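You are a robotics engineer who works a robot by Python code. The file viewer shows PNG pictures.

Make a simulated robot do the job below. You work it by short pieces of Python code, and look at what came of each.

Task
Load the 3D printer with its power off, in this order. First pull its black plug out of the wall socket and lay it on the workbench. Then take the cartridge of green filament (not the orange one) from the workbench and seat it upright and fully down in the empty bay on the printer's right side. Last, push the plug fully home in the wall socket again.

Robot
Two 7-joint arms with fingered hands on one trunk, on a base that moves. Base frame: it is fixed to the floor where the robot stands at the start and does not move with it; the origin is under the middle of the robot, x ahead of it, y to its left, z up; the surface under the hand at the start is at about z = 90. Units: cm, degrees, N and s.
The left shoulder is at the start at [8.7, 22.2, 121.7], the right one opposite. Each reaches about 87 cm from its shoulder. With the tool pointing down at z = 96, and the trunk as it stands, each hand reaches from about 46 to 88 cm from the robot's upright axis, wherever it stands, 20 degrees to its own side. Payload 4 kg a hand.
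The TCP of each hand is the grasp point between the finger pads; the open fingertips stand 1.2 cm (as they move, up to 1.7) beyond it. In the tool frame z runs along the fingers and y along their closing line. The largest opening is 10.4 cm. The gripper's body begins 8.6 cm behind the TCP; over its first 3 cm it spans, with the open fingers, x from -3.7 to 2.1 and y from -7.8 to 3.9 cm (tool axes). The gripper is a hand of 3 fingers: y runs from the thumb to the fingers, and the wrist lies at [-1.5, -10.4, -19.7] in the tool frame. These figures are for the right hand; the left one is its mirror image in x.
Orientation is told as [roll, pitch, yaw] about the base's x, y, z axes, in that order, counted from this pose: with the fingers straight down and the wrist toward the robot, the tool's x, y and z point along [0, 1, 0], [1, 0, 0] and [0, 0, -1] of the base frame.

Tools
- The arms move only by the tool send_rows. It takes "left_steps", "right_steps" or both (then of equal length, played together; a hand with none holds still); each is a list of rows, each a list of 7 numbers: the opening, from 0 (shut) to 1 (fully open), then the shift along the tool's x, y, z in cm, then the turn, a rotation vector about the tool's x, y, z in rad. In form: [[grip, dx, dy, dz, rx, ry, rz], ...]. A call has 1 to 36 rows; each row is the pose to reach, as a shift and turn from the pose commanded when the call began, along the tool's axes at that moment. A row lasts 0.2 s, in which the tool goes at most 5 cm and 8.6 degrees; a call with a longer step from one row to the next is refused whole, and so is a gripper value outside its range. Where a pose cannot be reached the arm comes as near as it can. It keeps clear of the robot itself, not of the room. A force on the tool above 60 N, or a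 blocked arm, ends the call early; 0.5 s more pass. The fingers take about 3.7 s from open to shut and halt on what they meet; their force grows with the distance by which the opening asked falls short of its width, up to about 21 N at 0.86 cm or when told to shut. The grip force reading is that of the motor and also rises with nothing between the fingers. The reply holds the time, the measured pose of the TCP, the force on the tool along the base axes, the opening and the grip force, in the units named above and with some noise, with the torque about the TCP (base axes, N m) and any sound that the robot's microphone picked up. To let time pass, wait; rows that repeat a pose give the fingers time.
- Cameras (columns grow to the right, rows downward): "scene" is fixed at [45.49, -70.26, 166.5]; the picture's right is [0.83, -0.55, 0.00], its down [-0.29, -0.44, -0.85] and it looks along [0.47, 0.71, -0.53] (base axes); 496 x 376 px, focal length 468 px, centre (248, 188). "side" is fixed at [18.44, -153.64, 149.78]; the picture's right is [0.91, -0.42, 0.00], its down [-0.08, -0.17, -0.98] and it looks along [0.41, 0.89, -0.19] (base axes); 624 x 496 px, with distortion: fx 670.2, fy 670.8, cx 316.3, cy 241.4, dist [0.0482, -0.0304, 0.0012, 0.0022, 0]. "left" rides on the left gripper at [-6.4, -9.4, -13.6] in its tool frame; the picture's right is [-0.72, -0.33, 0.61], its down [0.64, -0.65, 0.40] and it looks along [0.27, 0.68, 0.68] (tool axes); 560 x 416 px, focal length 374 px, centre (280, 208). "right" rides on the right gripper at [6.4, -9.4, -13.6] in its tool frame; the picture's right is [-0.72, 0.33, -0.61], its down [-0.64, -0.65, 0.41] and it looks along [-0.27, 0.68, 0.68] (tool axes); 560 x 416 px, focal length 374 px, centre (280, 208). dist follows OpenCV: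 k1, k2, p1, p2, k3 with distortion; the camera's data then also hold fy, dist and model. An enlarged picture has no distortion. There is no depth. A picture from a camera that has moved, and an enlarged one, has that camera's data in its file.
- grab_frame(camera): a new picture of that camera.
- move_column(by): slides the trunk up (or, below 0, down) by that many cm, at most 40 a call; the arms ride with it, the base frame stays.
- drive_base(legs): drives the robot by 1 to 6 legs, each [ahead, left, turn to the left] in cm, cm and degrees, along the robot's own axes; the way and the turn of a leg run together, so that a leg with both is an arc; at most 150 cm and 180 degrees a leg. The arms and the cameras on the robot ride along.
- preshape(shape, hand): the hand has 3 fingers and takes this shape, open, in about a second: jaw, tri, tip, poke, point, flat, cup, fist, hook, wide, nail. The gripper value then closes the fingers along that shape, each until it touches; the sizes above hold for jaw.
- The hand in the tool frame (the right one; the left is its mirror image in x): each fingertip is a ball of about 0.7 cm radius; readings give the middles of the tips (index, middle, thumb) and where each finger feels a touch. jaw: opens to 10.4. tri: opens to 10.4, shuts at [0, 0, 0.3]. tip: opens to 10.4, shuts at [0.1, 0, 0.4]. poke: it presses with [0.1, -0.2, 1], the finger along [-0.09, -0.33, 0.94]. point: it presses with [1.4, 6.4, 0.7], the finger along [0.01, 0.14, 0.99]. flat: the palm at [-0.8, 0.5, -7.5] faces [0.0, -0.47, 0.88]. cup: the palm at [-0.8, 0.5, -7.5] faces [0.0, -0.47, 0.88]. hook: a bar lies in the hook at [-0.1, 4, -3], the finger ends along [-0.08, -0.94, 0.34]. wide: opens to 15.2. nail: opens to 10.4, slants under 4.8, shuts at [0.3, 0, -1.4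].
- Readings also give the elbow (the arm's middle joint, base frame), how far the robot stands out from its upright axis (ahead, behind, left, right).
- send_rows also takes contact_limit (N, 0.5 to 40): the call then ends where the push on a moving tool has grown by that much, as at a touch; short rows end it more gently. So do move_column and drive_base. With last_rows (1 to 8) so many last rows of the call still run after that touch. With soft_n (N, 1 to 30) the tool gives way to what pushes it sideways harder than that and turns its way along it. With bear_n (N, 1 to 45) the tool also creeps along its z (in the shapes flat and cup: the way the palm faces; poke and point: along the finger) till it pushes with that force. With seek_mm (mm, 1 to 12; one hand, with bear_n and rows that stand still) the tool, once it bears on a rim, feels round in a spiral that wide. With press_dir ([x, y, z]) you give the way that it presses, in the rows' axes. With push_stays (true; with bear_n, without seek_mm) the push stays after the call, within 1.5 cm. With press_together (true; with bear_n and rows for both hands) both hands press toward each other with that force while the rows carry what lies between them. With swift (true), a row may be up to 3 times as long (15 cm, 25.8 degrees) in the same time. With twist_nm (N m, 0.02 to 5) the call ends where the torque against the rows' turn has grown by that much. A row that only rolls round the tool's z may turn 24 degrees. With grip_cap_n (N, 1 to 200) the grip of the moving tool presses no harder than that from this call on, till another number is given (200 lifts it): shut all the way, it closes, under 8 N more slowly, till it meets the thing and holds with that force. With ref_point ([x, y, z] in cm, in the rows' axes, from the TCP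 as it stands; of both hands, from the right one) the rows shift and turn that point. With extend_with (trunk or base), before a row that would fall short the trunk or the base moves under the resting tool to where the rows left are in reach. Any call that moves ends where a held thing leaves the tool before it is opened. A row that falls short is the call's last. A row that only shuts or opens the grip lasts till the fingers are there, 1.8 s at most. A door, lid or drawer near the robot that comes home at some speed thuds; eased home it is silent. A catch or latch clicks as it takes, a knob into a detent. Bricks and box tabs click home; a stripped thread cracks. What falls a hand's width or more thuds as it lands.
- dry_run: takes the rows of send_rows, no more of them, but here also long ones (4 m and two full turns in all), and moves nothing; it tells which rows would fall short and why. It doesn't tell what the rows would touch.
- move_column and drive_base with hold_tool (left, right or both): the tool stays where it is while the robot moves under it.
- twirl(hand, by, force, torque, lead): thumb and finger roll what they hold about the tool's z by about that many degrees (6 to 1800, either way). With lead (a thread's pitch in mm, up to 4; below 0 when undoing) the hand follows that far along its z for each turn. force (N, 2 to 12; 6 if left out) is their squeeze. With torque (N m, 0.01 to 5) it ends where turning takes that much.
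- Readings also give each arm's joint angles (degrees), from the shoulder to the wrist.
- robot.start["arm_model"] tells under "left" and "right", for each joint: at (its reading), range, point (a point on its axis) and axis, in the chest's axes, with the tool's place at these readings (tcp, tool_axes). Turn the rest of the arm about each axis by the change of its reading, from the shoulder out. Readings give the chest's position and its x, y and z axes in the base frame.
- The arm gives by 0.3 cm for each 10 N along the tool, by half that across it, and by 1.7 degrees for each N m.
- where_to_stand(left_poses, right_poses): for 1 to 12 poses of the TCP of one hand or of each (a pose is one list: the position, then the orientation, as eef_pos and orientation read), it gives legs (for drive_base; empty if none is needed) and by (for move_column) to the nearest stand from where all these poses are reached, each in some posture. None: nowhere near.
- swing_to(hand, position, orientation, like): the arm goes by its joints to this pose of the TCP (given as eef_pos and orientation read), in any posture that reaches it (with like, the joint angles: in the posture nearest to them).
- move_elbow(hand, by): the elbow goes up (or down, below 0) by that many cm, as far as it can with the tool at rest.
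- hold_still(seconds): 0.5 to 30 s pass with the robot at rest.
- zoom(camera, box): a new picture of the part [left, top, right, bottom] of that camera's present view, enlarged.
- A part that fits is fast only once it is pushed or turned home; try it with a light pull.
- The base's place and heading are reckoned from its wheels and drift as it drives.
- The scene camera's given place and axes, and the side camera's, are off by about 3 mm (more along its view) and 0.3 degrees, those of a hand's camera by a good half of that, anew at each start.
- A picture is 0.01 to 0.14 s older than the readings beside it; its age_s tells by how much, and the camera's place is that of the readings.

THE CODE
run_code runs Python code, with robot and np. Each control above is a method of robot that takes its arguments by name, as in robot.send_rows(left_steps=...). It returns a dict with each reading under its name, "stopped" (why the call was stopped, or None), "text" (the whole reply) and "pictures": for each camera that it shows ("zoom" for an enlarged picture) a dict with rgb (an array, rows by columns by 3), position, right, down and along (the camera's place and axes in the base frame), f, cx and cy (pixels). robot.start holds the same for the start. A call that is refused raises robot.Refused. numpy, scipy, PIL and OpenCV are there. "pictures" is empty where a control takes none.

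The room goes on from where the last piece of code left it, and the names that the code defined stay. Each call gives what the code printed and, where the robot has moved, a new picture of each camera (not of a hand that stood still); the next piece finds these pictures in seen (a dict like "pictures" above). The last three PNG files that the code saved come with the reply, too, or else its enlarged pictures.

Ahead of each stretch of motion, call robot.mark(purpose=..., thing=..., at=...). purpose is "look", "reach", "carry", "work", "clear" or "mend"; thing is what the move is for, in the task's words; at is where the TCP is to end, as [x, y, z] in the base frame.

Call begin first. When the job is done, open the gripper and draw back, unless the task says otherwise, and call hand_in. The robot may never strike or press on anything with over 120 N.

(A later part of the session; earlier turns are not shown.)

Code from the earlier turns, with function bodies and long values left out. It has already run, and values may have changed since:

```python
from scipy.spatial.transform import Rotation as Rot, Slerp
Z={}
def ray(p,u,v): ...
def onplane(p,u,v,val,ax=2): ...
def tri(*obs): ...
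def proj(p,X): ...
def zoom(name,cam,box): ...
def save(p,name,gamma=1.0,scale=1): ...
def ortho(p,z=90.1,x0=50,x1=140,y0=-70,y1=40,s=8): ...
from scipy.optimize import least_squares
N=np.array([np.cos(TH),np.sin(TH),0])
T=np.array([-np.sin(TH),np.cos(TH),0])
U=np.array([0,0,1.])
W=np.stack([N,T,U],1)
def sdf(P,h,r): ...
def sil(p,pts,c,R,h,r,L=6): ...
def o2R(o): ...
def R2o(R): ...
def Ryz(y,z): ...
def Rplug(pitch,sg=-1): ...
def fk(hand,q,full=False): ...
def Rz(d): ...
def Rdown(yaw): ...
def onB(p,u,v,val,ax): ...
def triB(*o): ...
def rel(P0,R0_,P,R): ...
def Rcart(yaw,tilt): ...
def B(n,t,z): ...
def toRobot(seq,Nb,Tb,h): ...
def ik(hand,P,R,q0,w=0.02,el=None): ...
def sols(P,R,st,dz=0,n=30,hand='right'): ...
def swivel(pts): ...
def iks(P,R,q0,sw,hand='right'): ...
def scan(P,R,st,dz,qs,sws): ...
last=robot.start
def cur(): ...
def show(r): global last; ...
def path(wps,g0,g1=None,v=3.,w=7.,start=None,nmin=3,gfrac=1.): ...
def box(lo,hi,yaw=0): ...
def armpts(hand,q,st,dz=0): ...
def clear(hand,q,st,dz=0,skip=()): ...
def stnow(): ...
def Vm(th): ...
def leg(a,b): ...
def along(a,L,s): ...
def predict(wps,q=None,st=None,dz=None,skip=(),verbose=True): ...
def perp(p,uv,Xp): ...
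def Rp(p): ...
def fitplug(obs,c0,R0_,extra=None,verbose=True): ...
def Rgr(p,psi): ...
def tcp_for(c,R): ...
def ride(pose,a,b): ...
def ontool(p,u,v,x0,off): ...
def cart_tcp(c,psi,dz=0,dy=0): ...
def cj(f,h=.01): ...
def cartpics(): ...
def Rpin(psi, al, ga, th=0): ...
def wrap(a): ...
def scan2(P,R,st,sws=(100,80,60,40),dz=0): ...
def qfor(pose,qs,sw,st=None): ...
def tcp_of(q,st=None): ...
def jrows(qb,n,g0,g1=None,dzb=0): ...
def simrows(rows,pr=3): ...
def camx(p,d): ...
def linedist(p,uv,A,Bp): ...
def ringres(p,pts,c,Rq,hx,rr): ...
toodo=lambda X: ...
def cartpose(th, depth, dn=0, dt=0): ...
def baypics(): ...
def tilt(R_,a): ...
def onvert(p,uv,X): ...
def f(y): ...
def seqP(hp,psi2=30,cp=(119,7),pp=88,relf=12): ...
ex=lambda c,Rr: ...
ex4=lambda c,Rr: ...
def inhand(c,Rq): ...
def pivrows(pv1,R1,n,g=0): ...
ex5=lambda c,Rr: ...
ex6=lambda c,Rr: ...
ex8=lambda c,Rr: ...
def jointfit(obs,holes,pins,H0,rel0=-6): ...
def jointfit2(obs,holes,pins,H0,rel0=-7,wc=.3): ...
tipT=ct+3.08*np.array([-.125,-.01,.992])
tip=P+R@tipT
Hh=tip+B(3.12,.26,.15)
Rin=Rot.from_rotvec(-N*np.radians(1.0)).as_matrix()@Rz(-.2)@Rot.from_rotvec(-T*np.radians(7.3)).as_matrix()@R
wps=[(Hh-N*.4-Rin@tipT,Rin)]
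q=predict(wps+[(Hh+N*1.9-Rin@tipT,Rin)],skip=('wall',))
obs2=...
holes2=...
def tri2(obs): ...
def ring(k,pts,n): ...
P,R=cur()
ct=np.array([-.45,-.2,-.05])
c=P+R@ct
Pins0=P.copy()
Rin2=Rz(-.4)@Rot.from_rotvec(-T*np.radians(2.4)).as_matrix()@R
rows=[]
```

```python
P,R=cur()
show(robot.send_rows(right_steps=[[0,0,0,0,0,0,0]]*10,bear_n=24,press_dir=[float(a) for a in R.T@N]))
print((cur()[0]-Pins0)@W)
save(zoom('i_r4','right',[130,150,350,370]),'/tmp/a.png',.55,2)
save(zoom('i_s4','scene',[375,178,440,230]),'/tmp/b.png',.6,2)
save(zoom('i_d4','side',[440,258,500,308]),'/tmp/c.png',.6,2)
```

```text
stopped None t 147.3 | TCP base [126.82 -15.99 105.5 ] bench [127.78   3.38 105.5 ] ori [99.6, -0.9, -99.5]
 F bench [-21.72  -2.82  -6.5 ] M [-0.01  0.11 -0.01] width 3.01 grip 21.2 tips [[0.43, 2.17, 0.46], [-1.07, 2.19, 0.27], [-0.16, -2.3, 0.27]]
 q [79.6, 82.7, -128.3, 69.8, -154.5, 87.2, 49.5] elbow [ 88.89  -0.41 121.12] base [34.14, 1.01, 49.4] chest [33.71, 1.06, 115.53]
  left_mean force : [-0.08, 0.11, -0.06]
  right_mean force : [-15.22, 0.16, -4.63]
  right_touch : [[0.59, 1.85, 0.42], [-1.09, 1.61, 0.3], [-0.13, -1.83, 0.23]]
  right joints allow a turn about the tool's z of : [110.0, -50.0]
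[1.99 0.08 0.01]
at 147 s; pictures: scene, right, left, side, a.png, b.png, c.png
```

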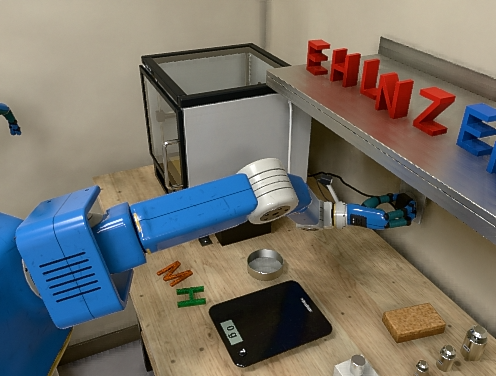

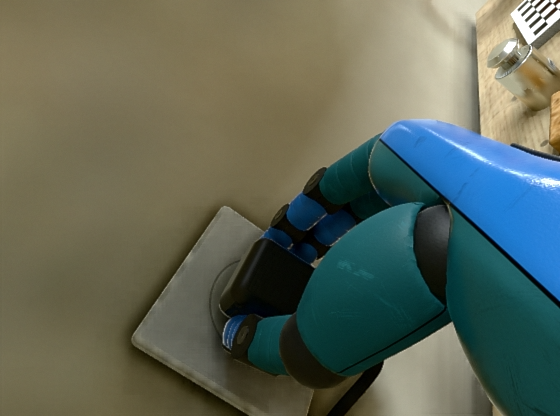

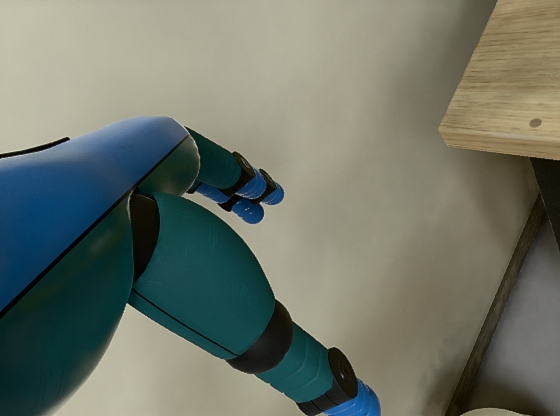

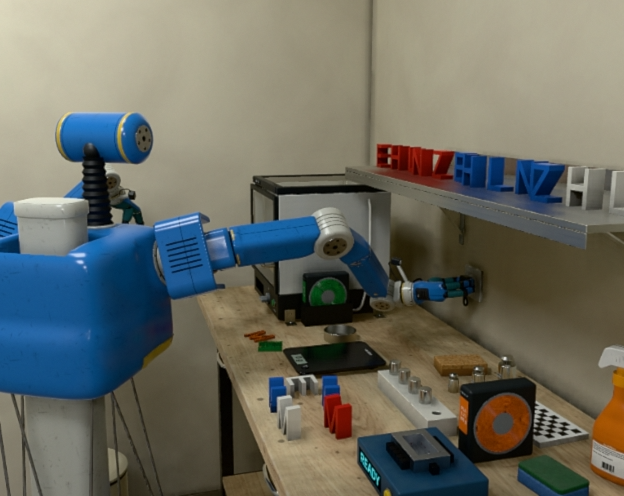

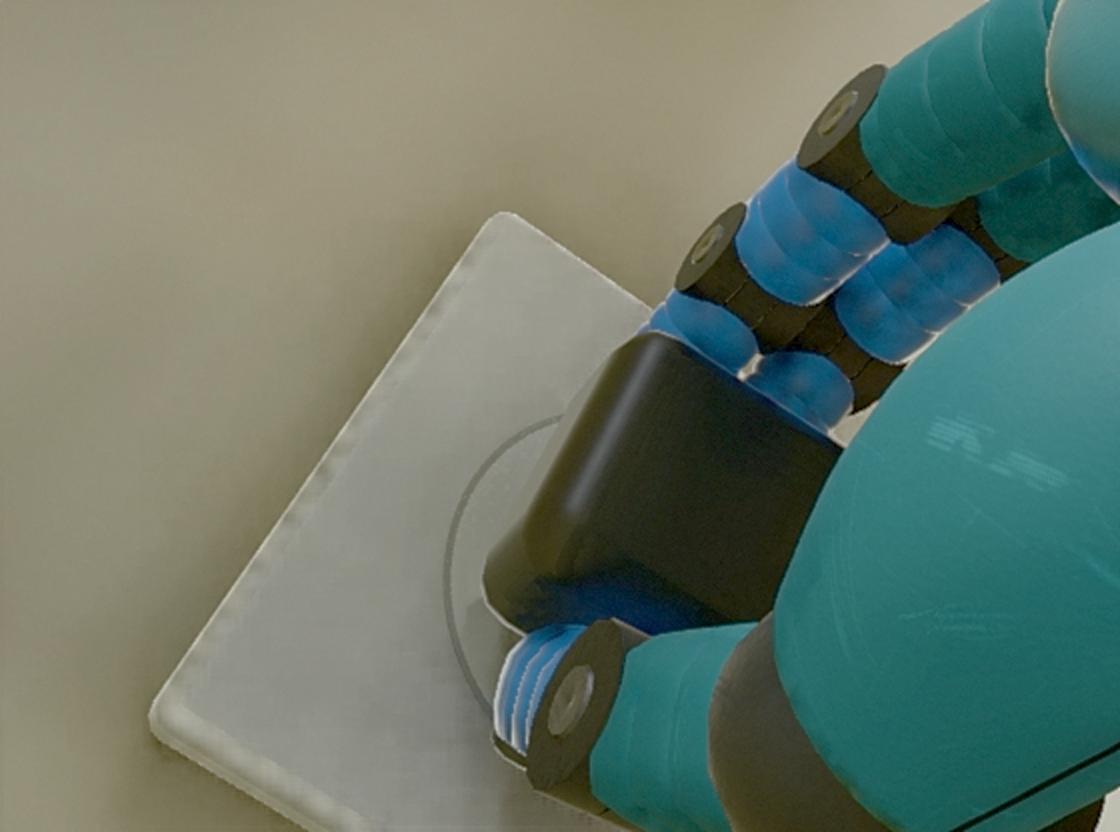

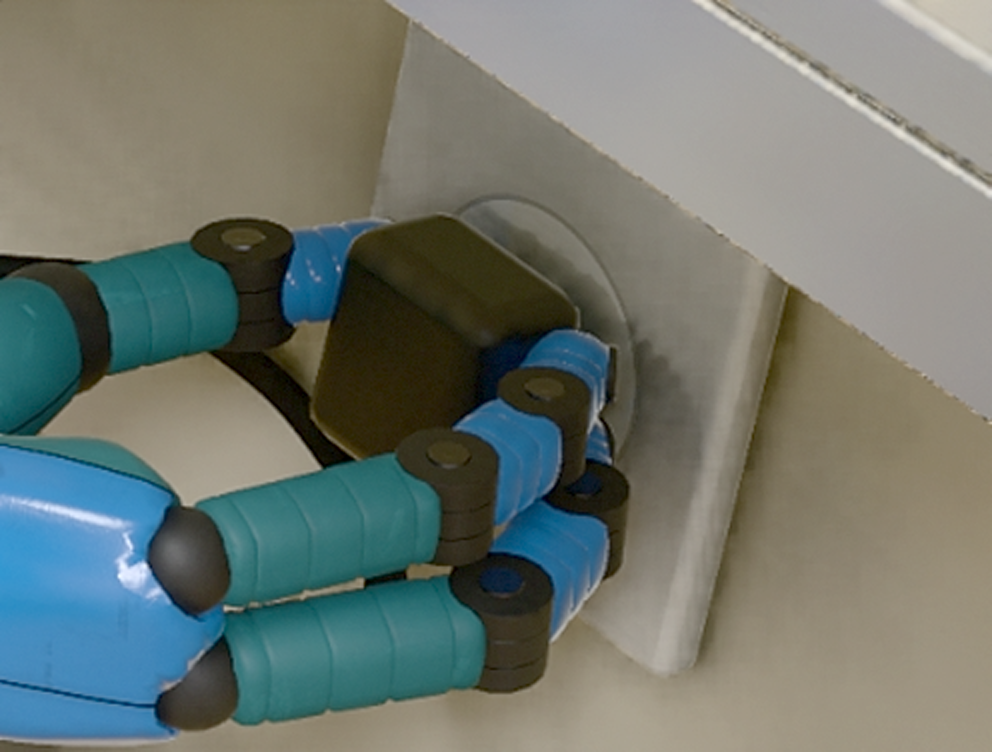

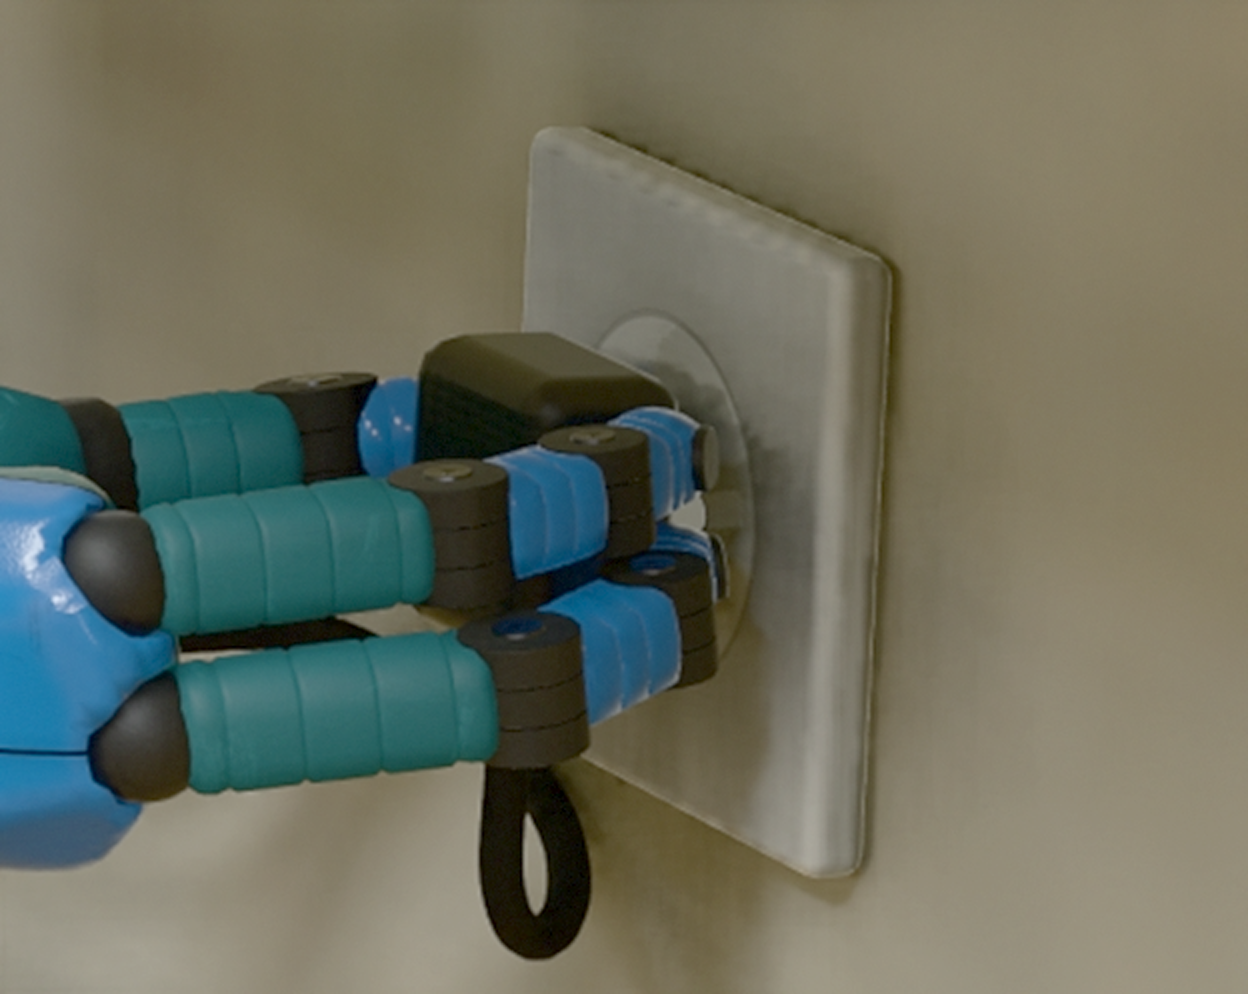

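```python
P,R=cur()
Rr=Rot.from_rotvec(-T*np.radians(1.2)).as_matrix()@R
row=[0]+[float(a) for a in rel(P,R,P+B(0,-.05,-.17),Rr)]
show(robot.send_rows(right_steps=[row]*10,bear_n=29,press_dir=[float(a) for a in R.T@N]))
print((cur()[0]-Pins0)@W)
save(zoom('i_r5','right',[130,150,350,370]),'/tmp/a.png',.55,2)
save(zoom('i_s5','scene',[375,178,440,230]),'/tmp/b.png',.6,2)
save(zoom('i_d5','side',[440,258,500,308]),'/tmp/c.png',.6,2)
```

```text
stopped None t 149.6 | TCP base [127.28 -16.11 105.6 ] bench [128.25   3.33 105.6 ] ori [101.0, -0.5, -99.7]
 F bench [-26.85  -1.68  -4.9 ] M [ 0.05  0.13 -0.08] width 3.17 grip 21.9 tips [[0.48, 2.17, 0.33], [-1.07, 2.19, 0.27], [-0.12, -2.27, 0.21]]
 q [77.8, 80.9, -127.9, 66.5, -153.8, 86.3, 50.7] elbow [ 88.85   0.25 120.56] base [34.14, 1.01, 49.4] chest [33.5, 1.18, 115.57]
  left_mean force : [0.04, -0.12, -0.03]
  right_mean force : [-25.83, 1.96, -5.75]
  right_touch : [[0.51, 1.8, 0.34], [-1.33, 1.84, 0.59], [-0.07, -1.97, 0.3]]
  right joints allow a turn about the tool's z of : [110.0, -60.0]
[2.46 0.03 0.11]
at 150 s; pictures: scene, right, side, a.png, b.png, c.png
```

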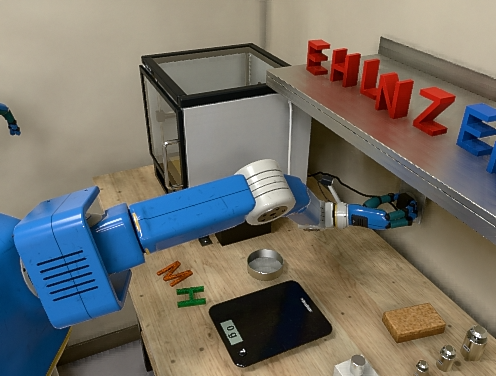

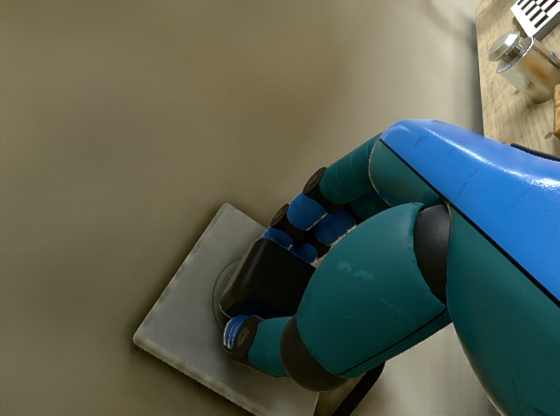

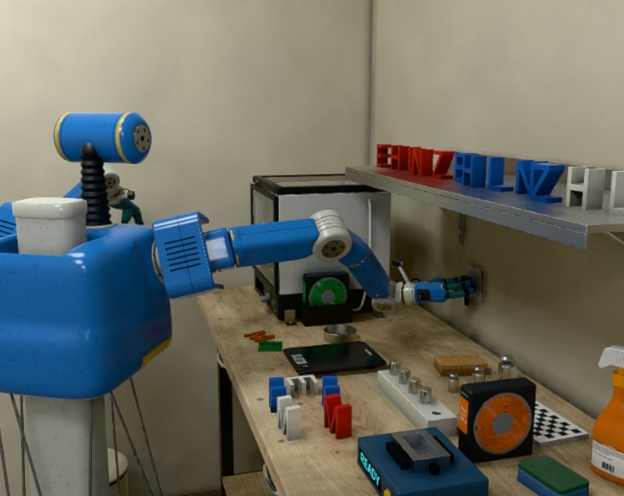

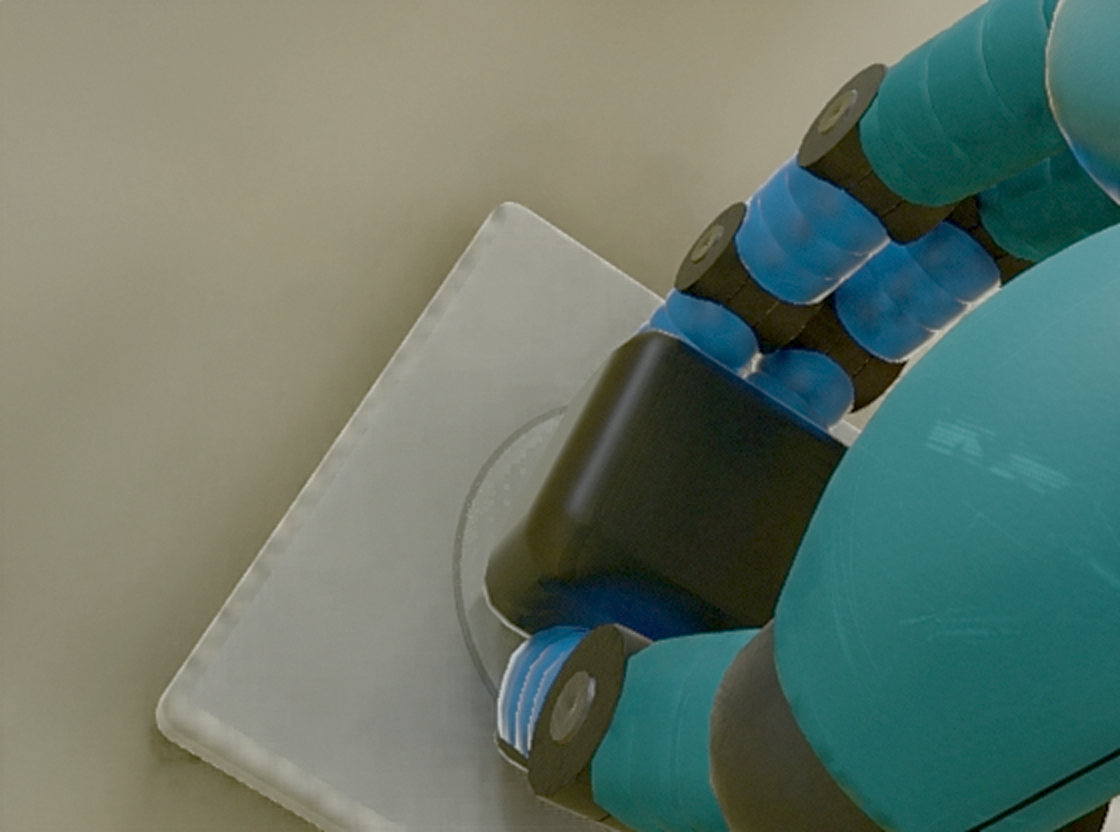

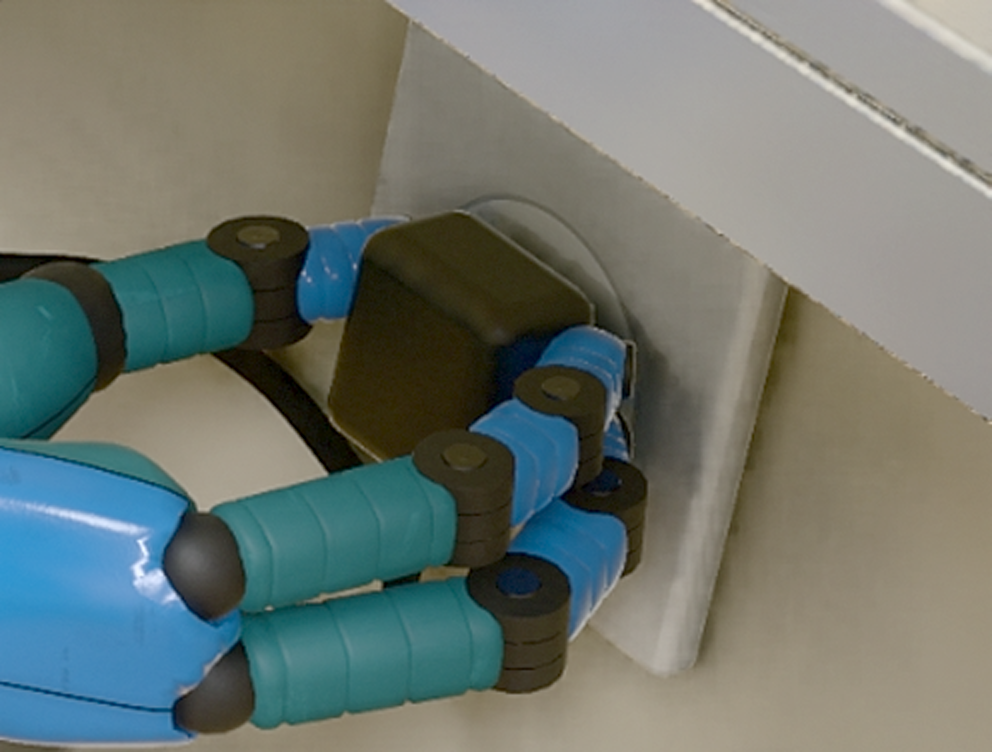

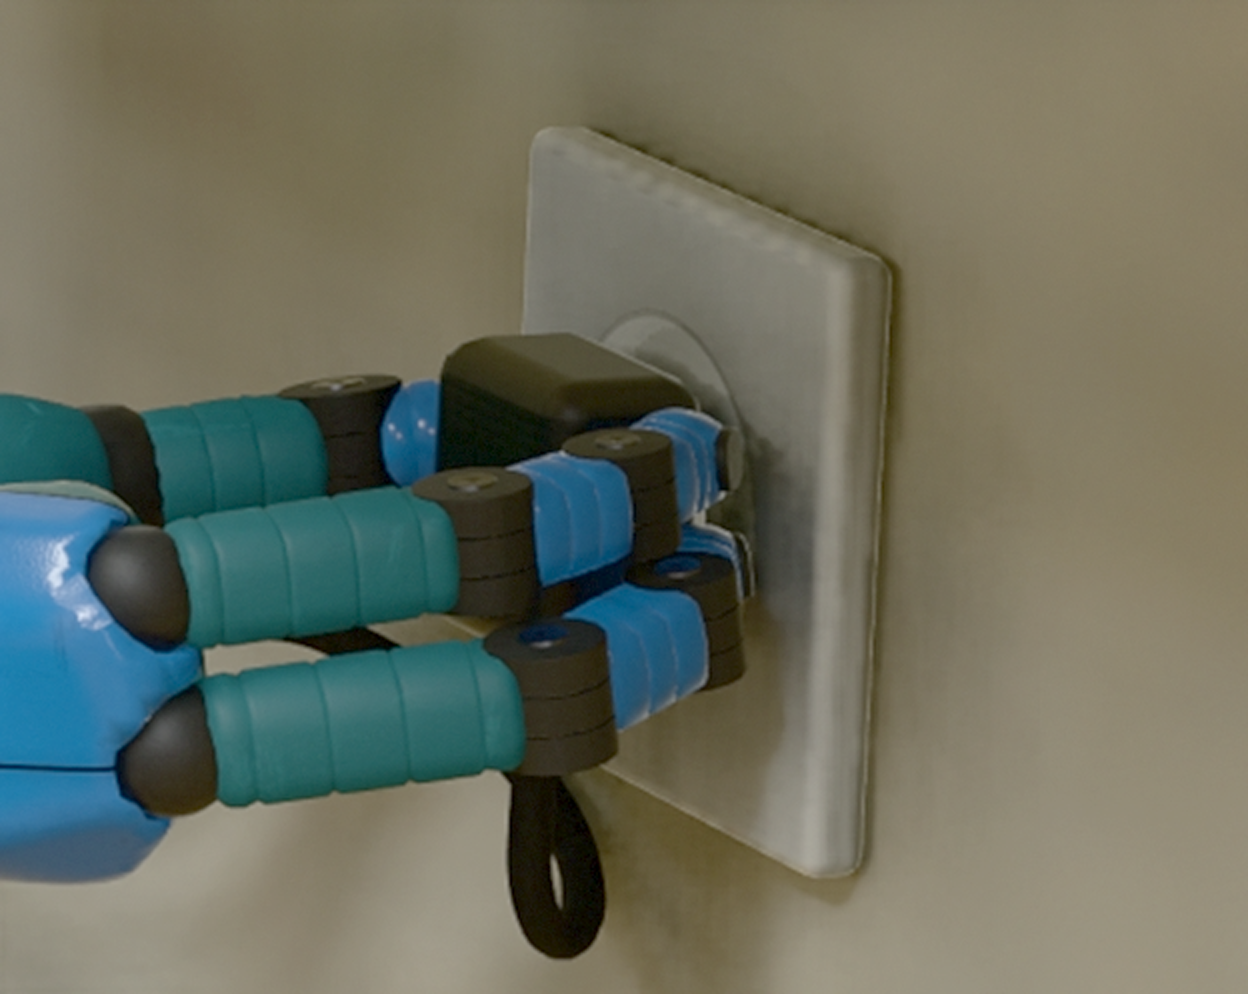

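```python
P,R=cur()
show(robot.send_rows(right_steps=[[0,0,0,0,0,0,0]]*5,bear_n=1.5,press_dir=[float(a) for a in R.T@N]))
P,R=cur();Fn=-(np.array(last['right_ft_force'])@N);back=.9+max(0,Fn-1)/18
d=R.T@B(-back,0,.0);g=4.2/15.2
rows=[[g,0,0,0,0,0,0]]+[[g,*map(float,d*u),0,0,0] for u in (.3,.75,1)]+[[0,*map(float,d),0,0,0]]*2
show(robot.send_rows(right_steps=rows))
save(zoom('i_s6','scene',[375,178,440,230]),'/tmp/b.png',.6,2)
save(zoom('i_d6','side',[440,258,500,308]),'/tmp/c.png',.6,2)
```

```text
stopped None t 151.1 | TCP base [127.08 -16.21 105.5 ] bench [128.07   3.2  105.5 ] ori [101.0, -0.4, -99.5]
 F bench [-3.57 -1.15  0.3 ] M [ 0.04  0.08 -0.02] width 3.06 grip 20.8 tips [[0.54, 2.17, 0.32], [-1.07, 2.19, 0.27], [-0.12, -2.27, 0.21]]
 q [79.0, 82.3, -127.9, 69.2, -154.9, 87.8, 50.8] elbow [ 88.54  -0.2  120.9 ] base [34.16, 1.01, 49.4] chest [34.04, 1.05, 115.57]
  left_mean force : [0.24, -0.19, 0.15]
  right_mean force : [-12.1, 0.67, -1.38]
  right_touch : [[0.55, 1.79, 0.33], [-1.04, 1.67, 0.24], [-0.07, -1.82, 0.34]]
  right joints allow a turn about the tool's z of : [110.0, -50.0]
stopped None t 154.9 | TCP base [126.3  -16.03 105.51] bench [127.27   3.26 105.51] ori [100.8, -0.8, -99.5]
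 F bench [0.07 1.53 0.6 ] M [-0.01 -0.    0.05] width 3.03 grip 20.8 tips [[0.62, 2.21, 0.39], [-1.21, 2.14, 0.25], [0.05, -2.31, 0.36]]
 q [79.9, 83.6, -128.2, 72.3, -155.7, 89.7, 50.8] elbow [ 88.65  -0.61 121.1 ] base [34.15, 1.01, 49.4] chest [34.24, 1.06, 115.41]
  left_mean force : [0.13, 0.23, -0.19]
  right_mean force : [0.67, 0.41, 0.55]
  right_touch : [[0.59, 1.8, 0.36], [-1.13, 1.71, 0.27], [0.03, -1.86, 0.31]]
  right joints allow a turn about the tool's z of : [110.0, -50.0]
at 155 s; pictures: scene, right, left, side, b.png, c.png
```

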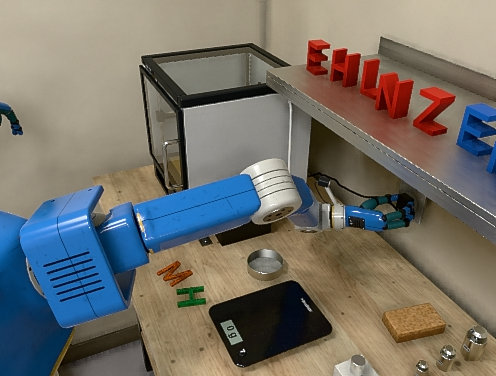

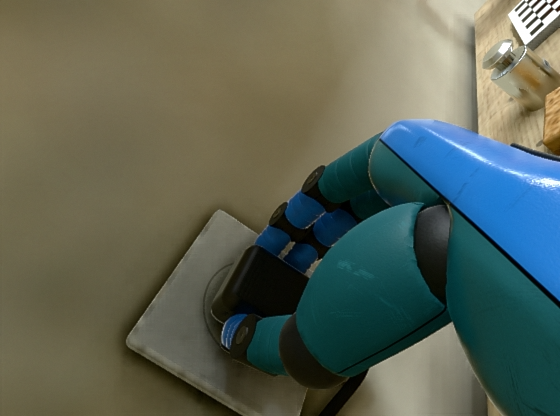

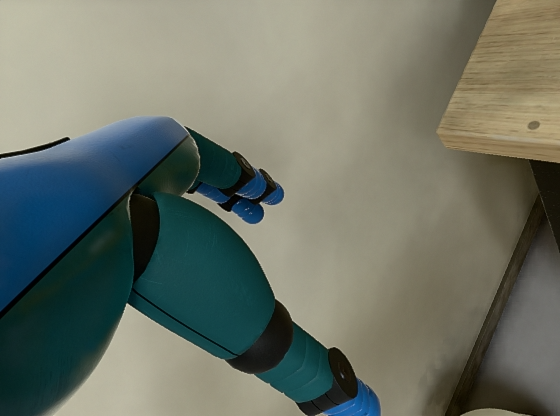

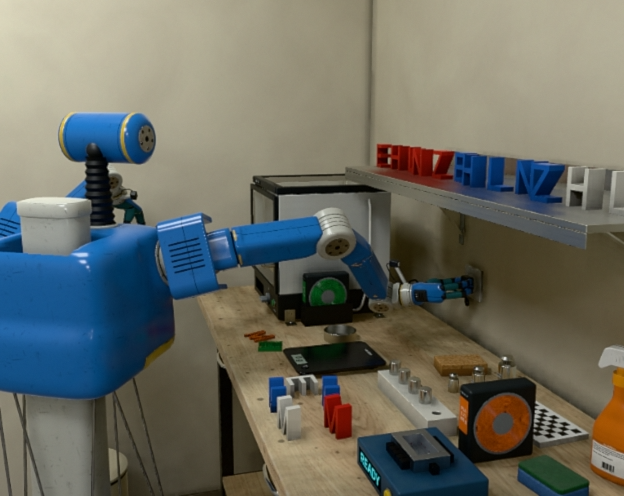

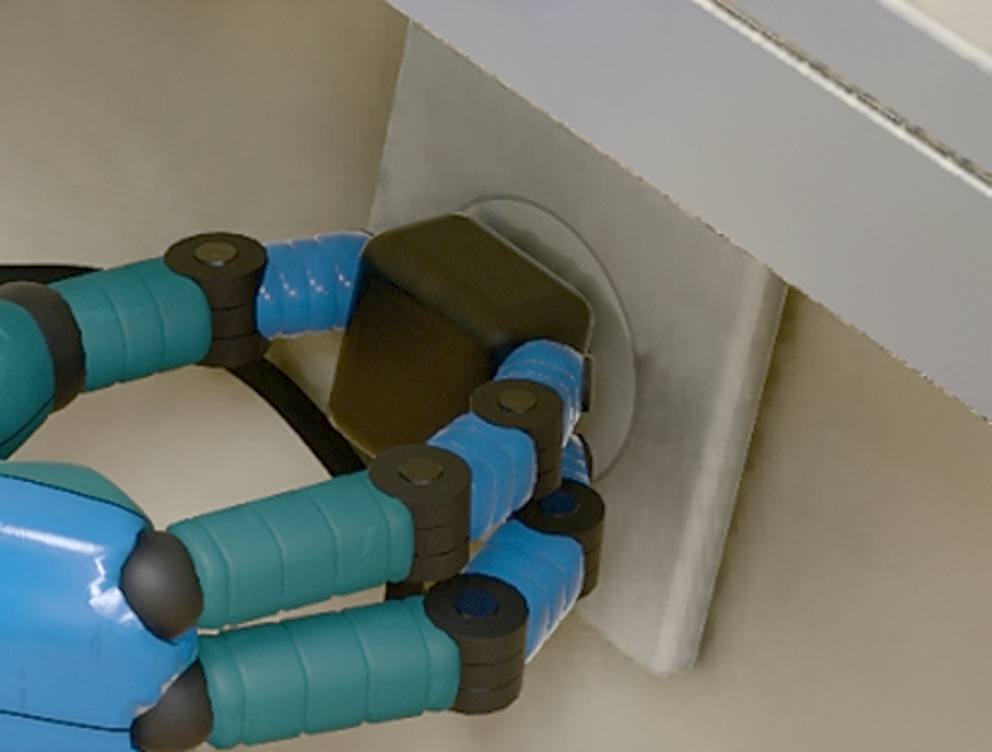

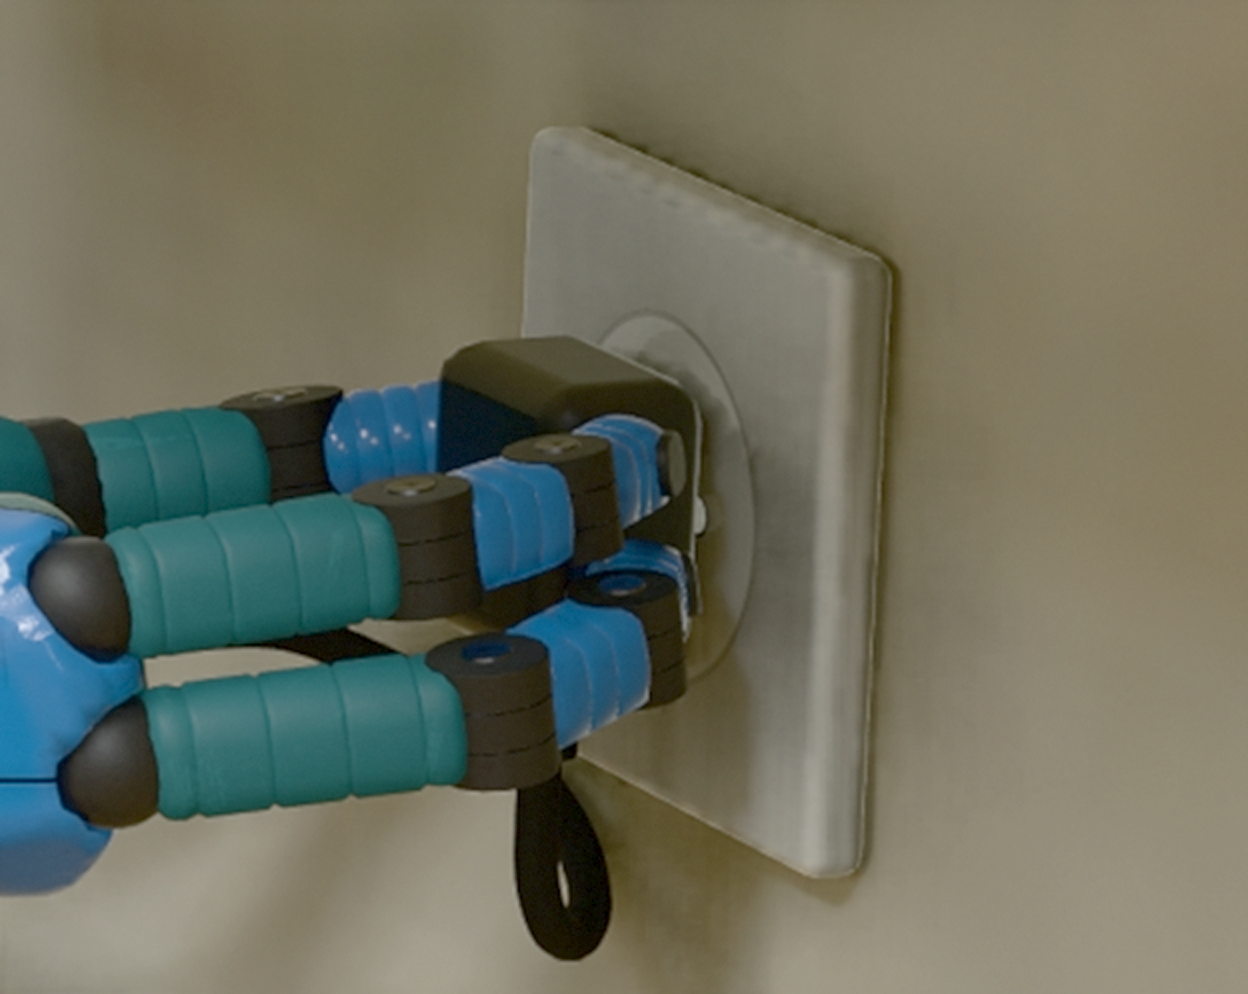

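```python
P,R=cur();pd_=N-.2*U;pd_/=np.linalg.norm(pd_)
show(robot.send_rows(right_steps=[[0,0,0,0,0,0,0]]*12,bear_n=33,press_dir=[float(a) for a in R.T@pd_]))
print((cur()[0]-P)@W)
save(zoom('i_s7','scene',[375,178,440,230]),'/tmp/b.png',.6,2)
save(zoom('i_d7','side',[440,258,500,308]),'/tmp/c.png',.6,2)
save(zoom('disp7','side',[245,265,305,315]),'/tmp/a.png',.7,1)
```

```text
stopped None t 157.4 | TCP base [126.98 -16.09 105.46] bench [127.95   3.3  105.46] ori [101.3, -1.1, -99.9]
 F bench [-31.99  -0.54   1.1 ] M [-0.08 -0.02 -0.03] width 3.23 grip 21.0 tips [[0.59, 2.1, 0.32], [-1.12, 2.25, 0.36], [0.05, -2.31, 0.36]]
 q [76.8, 80.4, -127.4, 65.9, -153.9, 86.4, 50.7] elbow [ 88.53   0.23 120.18] base [34.14, 1.01, 49.4] chest [33.14, 1.26, 115.52]
  left_mean force : [0.11, -0.01, 0.15]
  right_mean force : [-21.19, 3.07, 0.21]
  right_touch : [[0.59, 1.67, 0.32], [-1.13, 1.67, 0.31], [-0.06, -1.93, 0.28]]
  right joints allow a turn about the tool's z of : [110.0, -60.0]
  heard : snap
[ 0.68  0.04 -0.05]
at 157 s; pictures: scene, right, left, side, b.png, c.png, a.png
```

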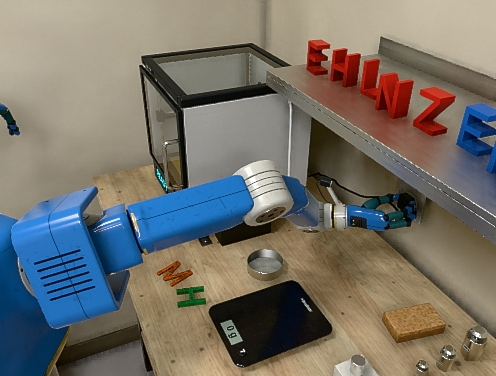

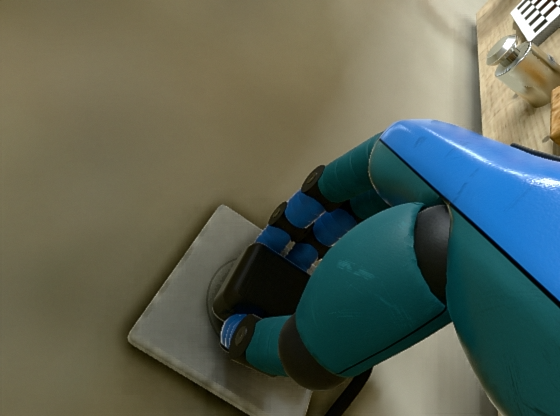

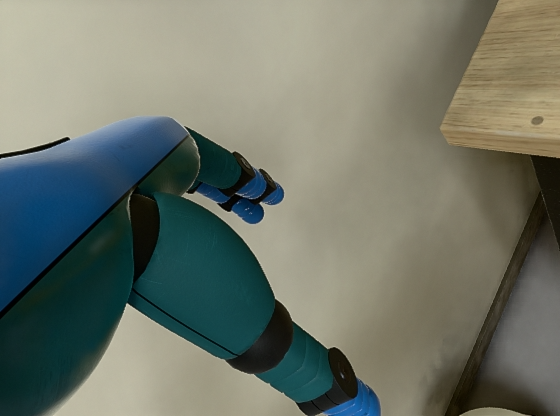

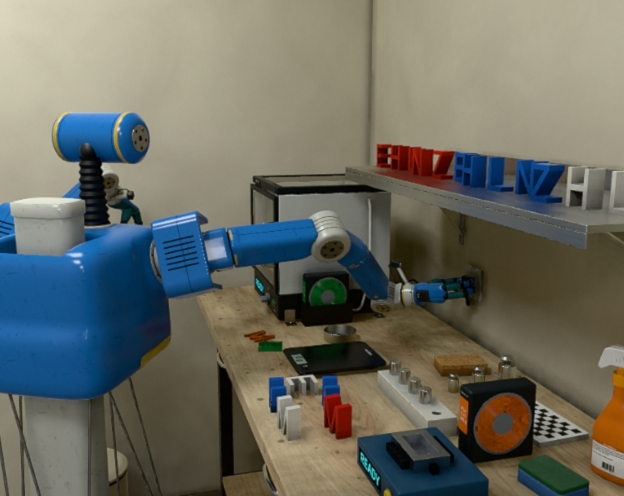

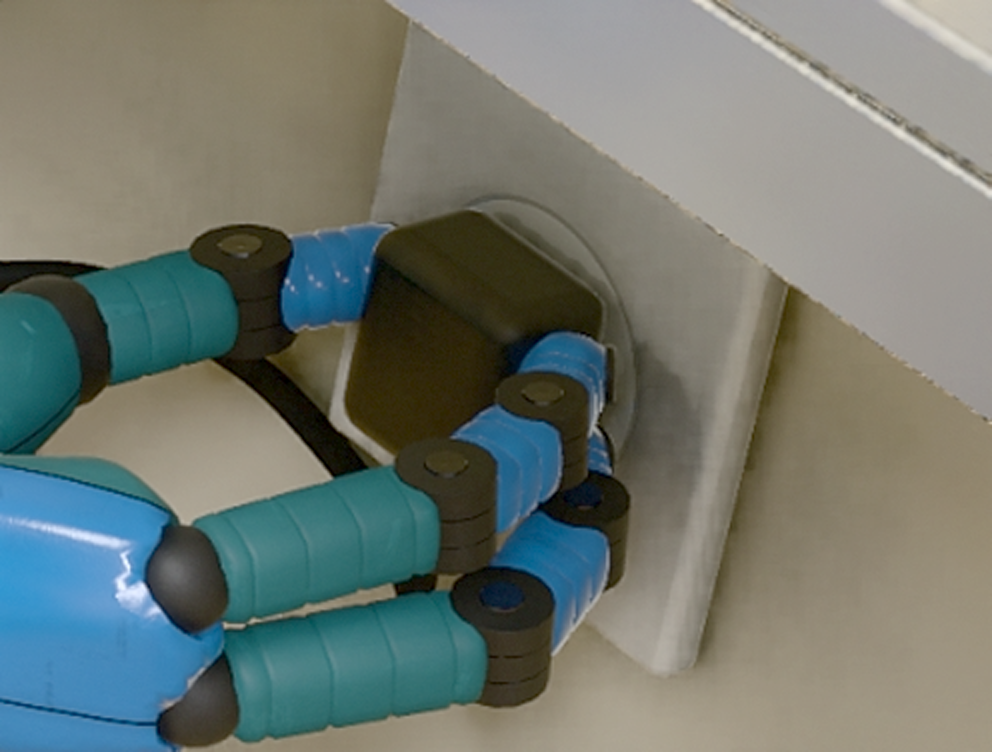

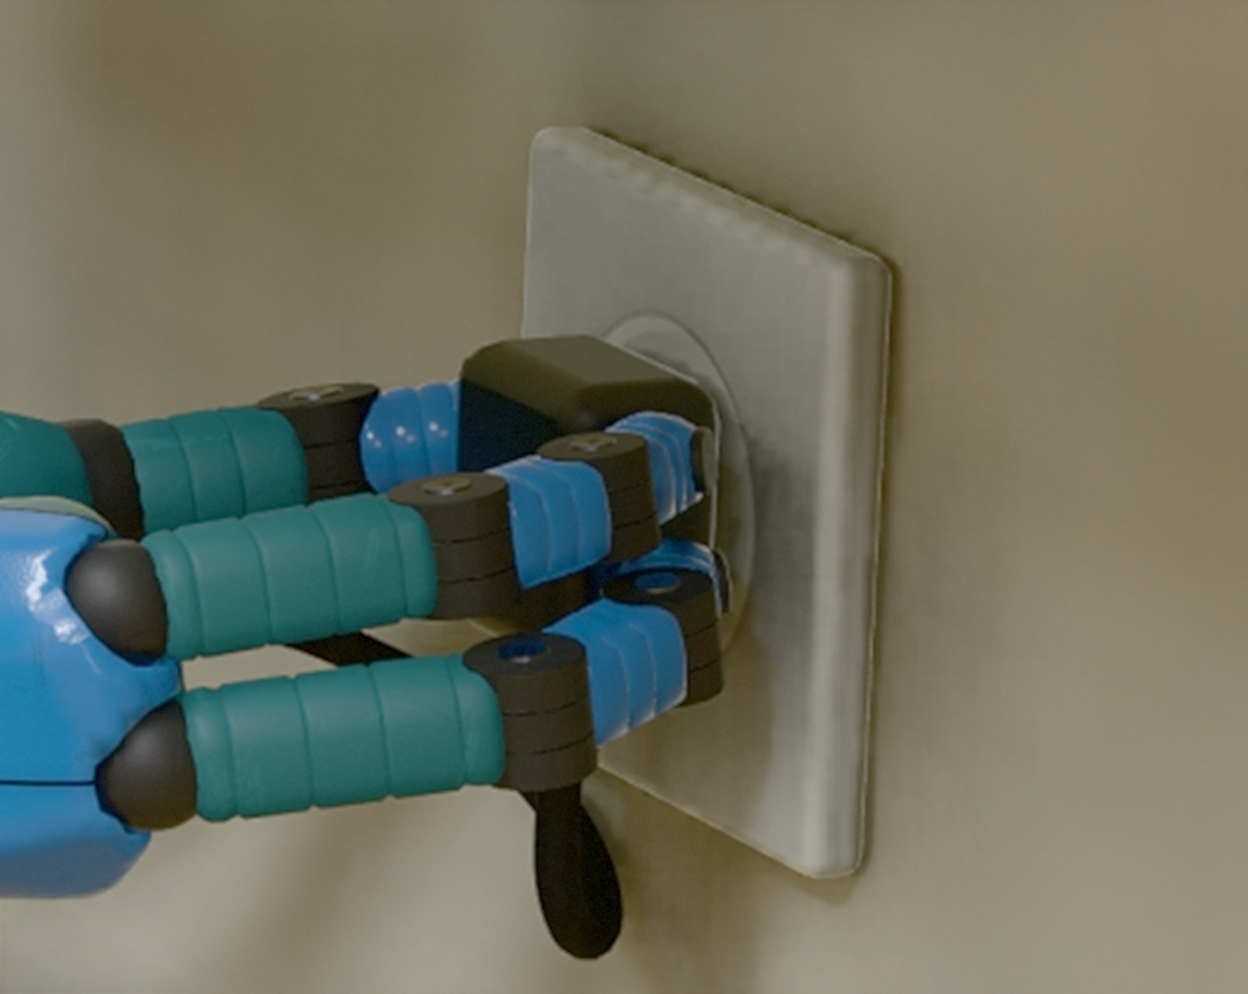

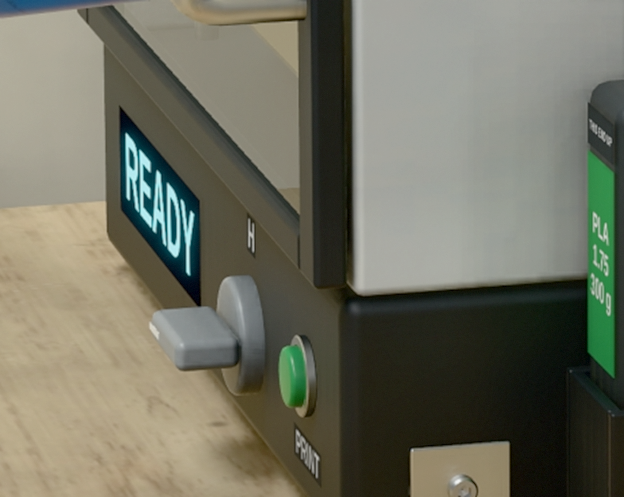

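```python
P,R=cur();Pend=B(113,1,108.5)
robot.mark(purpose='clear',thing='black plug',at=[float(a) for a in Pend])
show(robot.send_rows(right_steps=[[0,0,0,0,0,0,0]]*5,bear_n=2,press_dir=[float(a) for a in R.T@pd_]))
P,R=cur();g=5.0/15.2
wps=[(P+B(-3.5,0,.1),R),(Pend,Rplug(8))];predict(wps)
rows=[[g,0,0,0,0,0,0]]+path(wps,g,.72,v=2,w=5)
t=robot.dry_run(right_steps=rows)['text'];print(t)
if t.startswith('every row'): show(robot.send_rows(right_steps=rows))
save(zoom('e_s','scene',[375,178,440,230]),'/tmp/b.png',.6,2)
save(zoom('e_d','side',[440,258,500,308]),'/tmp/c.png',.6,2)
save(zoom('e_p','side',[245,250,375,345]),'/tmp/a.png',.7,2)
```

```text
stopped None t 158.8 | TCP base [126.75 -16.1  105.34] bench [127.73   3.26 105.34] ori [101.0, -1.0, -99.8]
 F bench [-5.81 -0.38  0.7 ] M [-0.01 -0.   -0.06] width 3.14 grip 21.4 tips [[0.59, 2.1, 0.32], [-1.12, 2.25, 0.36], [-0.02, -2.44, 0.26]]
 q [78.5, 82.4, -127.6, 69.6, -155.2, 88.4, 50.5] elbow [ 88.82  -0.39 120.76] base [34.16, 1.01, 49.4] chest [33.93, 1.15, 115.5]
  left_mean force : [0.03, -0.08, -0.1]
  right_mean force : [-16.36, 2.09, 0.85]
  right_touch : [[0.56, 1.68, 0.33], [-1.04, 1.73, 0.32], [0.02, -1.84, 0.27]]
  right joints allow a turn about the tool's z of : [110.0, -50.0]
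[124.23   3.26 105.44] [  82.   88. -129.   82. -158.   96.   52.] err 0.0 sw 40 (2.3, 'dish', 'fore')
[113.    1.  108.5] [  96.  114. -123.  118. -159.  106.   28.] err 0.0 sw 63 (3.5, 'dish', 'fore')
every row is in reach
right fingertips at the last pose, as now bent (base frame): [[112.4, -18.4, 108.9], [112.1, -18.4, 107.3], [112.9, -13.9, 108.4]]
stopped None t 162.9 | TCP base [112.15 -16.24 108.45] bench [113.32   0.91 108.45] ori [81.8, 0.3, -98.4]
 F bench [ 0.62 -0.11 -0.2 ] M [ 0.    0.   -0.05] width 10.78 grip 0.1 tips [[0.63, 5.76, 0.28], [-1.12, 6.25, 0.25], [-0.06, -6.21, 0.02]]
 q [95.7, 113.0, -122.7, 117.0, -158.9, 104.6, 28.5] elbow [ 82.67 -15.   125.53] base [34.15, 1.01, 49.4] chest [34.23, 0.93, 115.55]
  right joints allow a turn about the tool's z of : [150.0, -10.0]
at 163 s; pictures: scene, right, left, side, b.png, c.png, a.png
```

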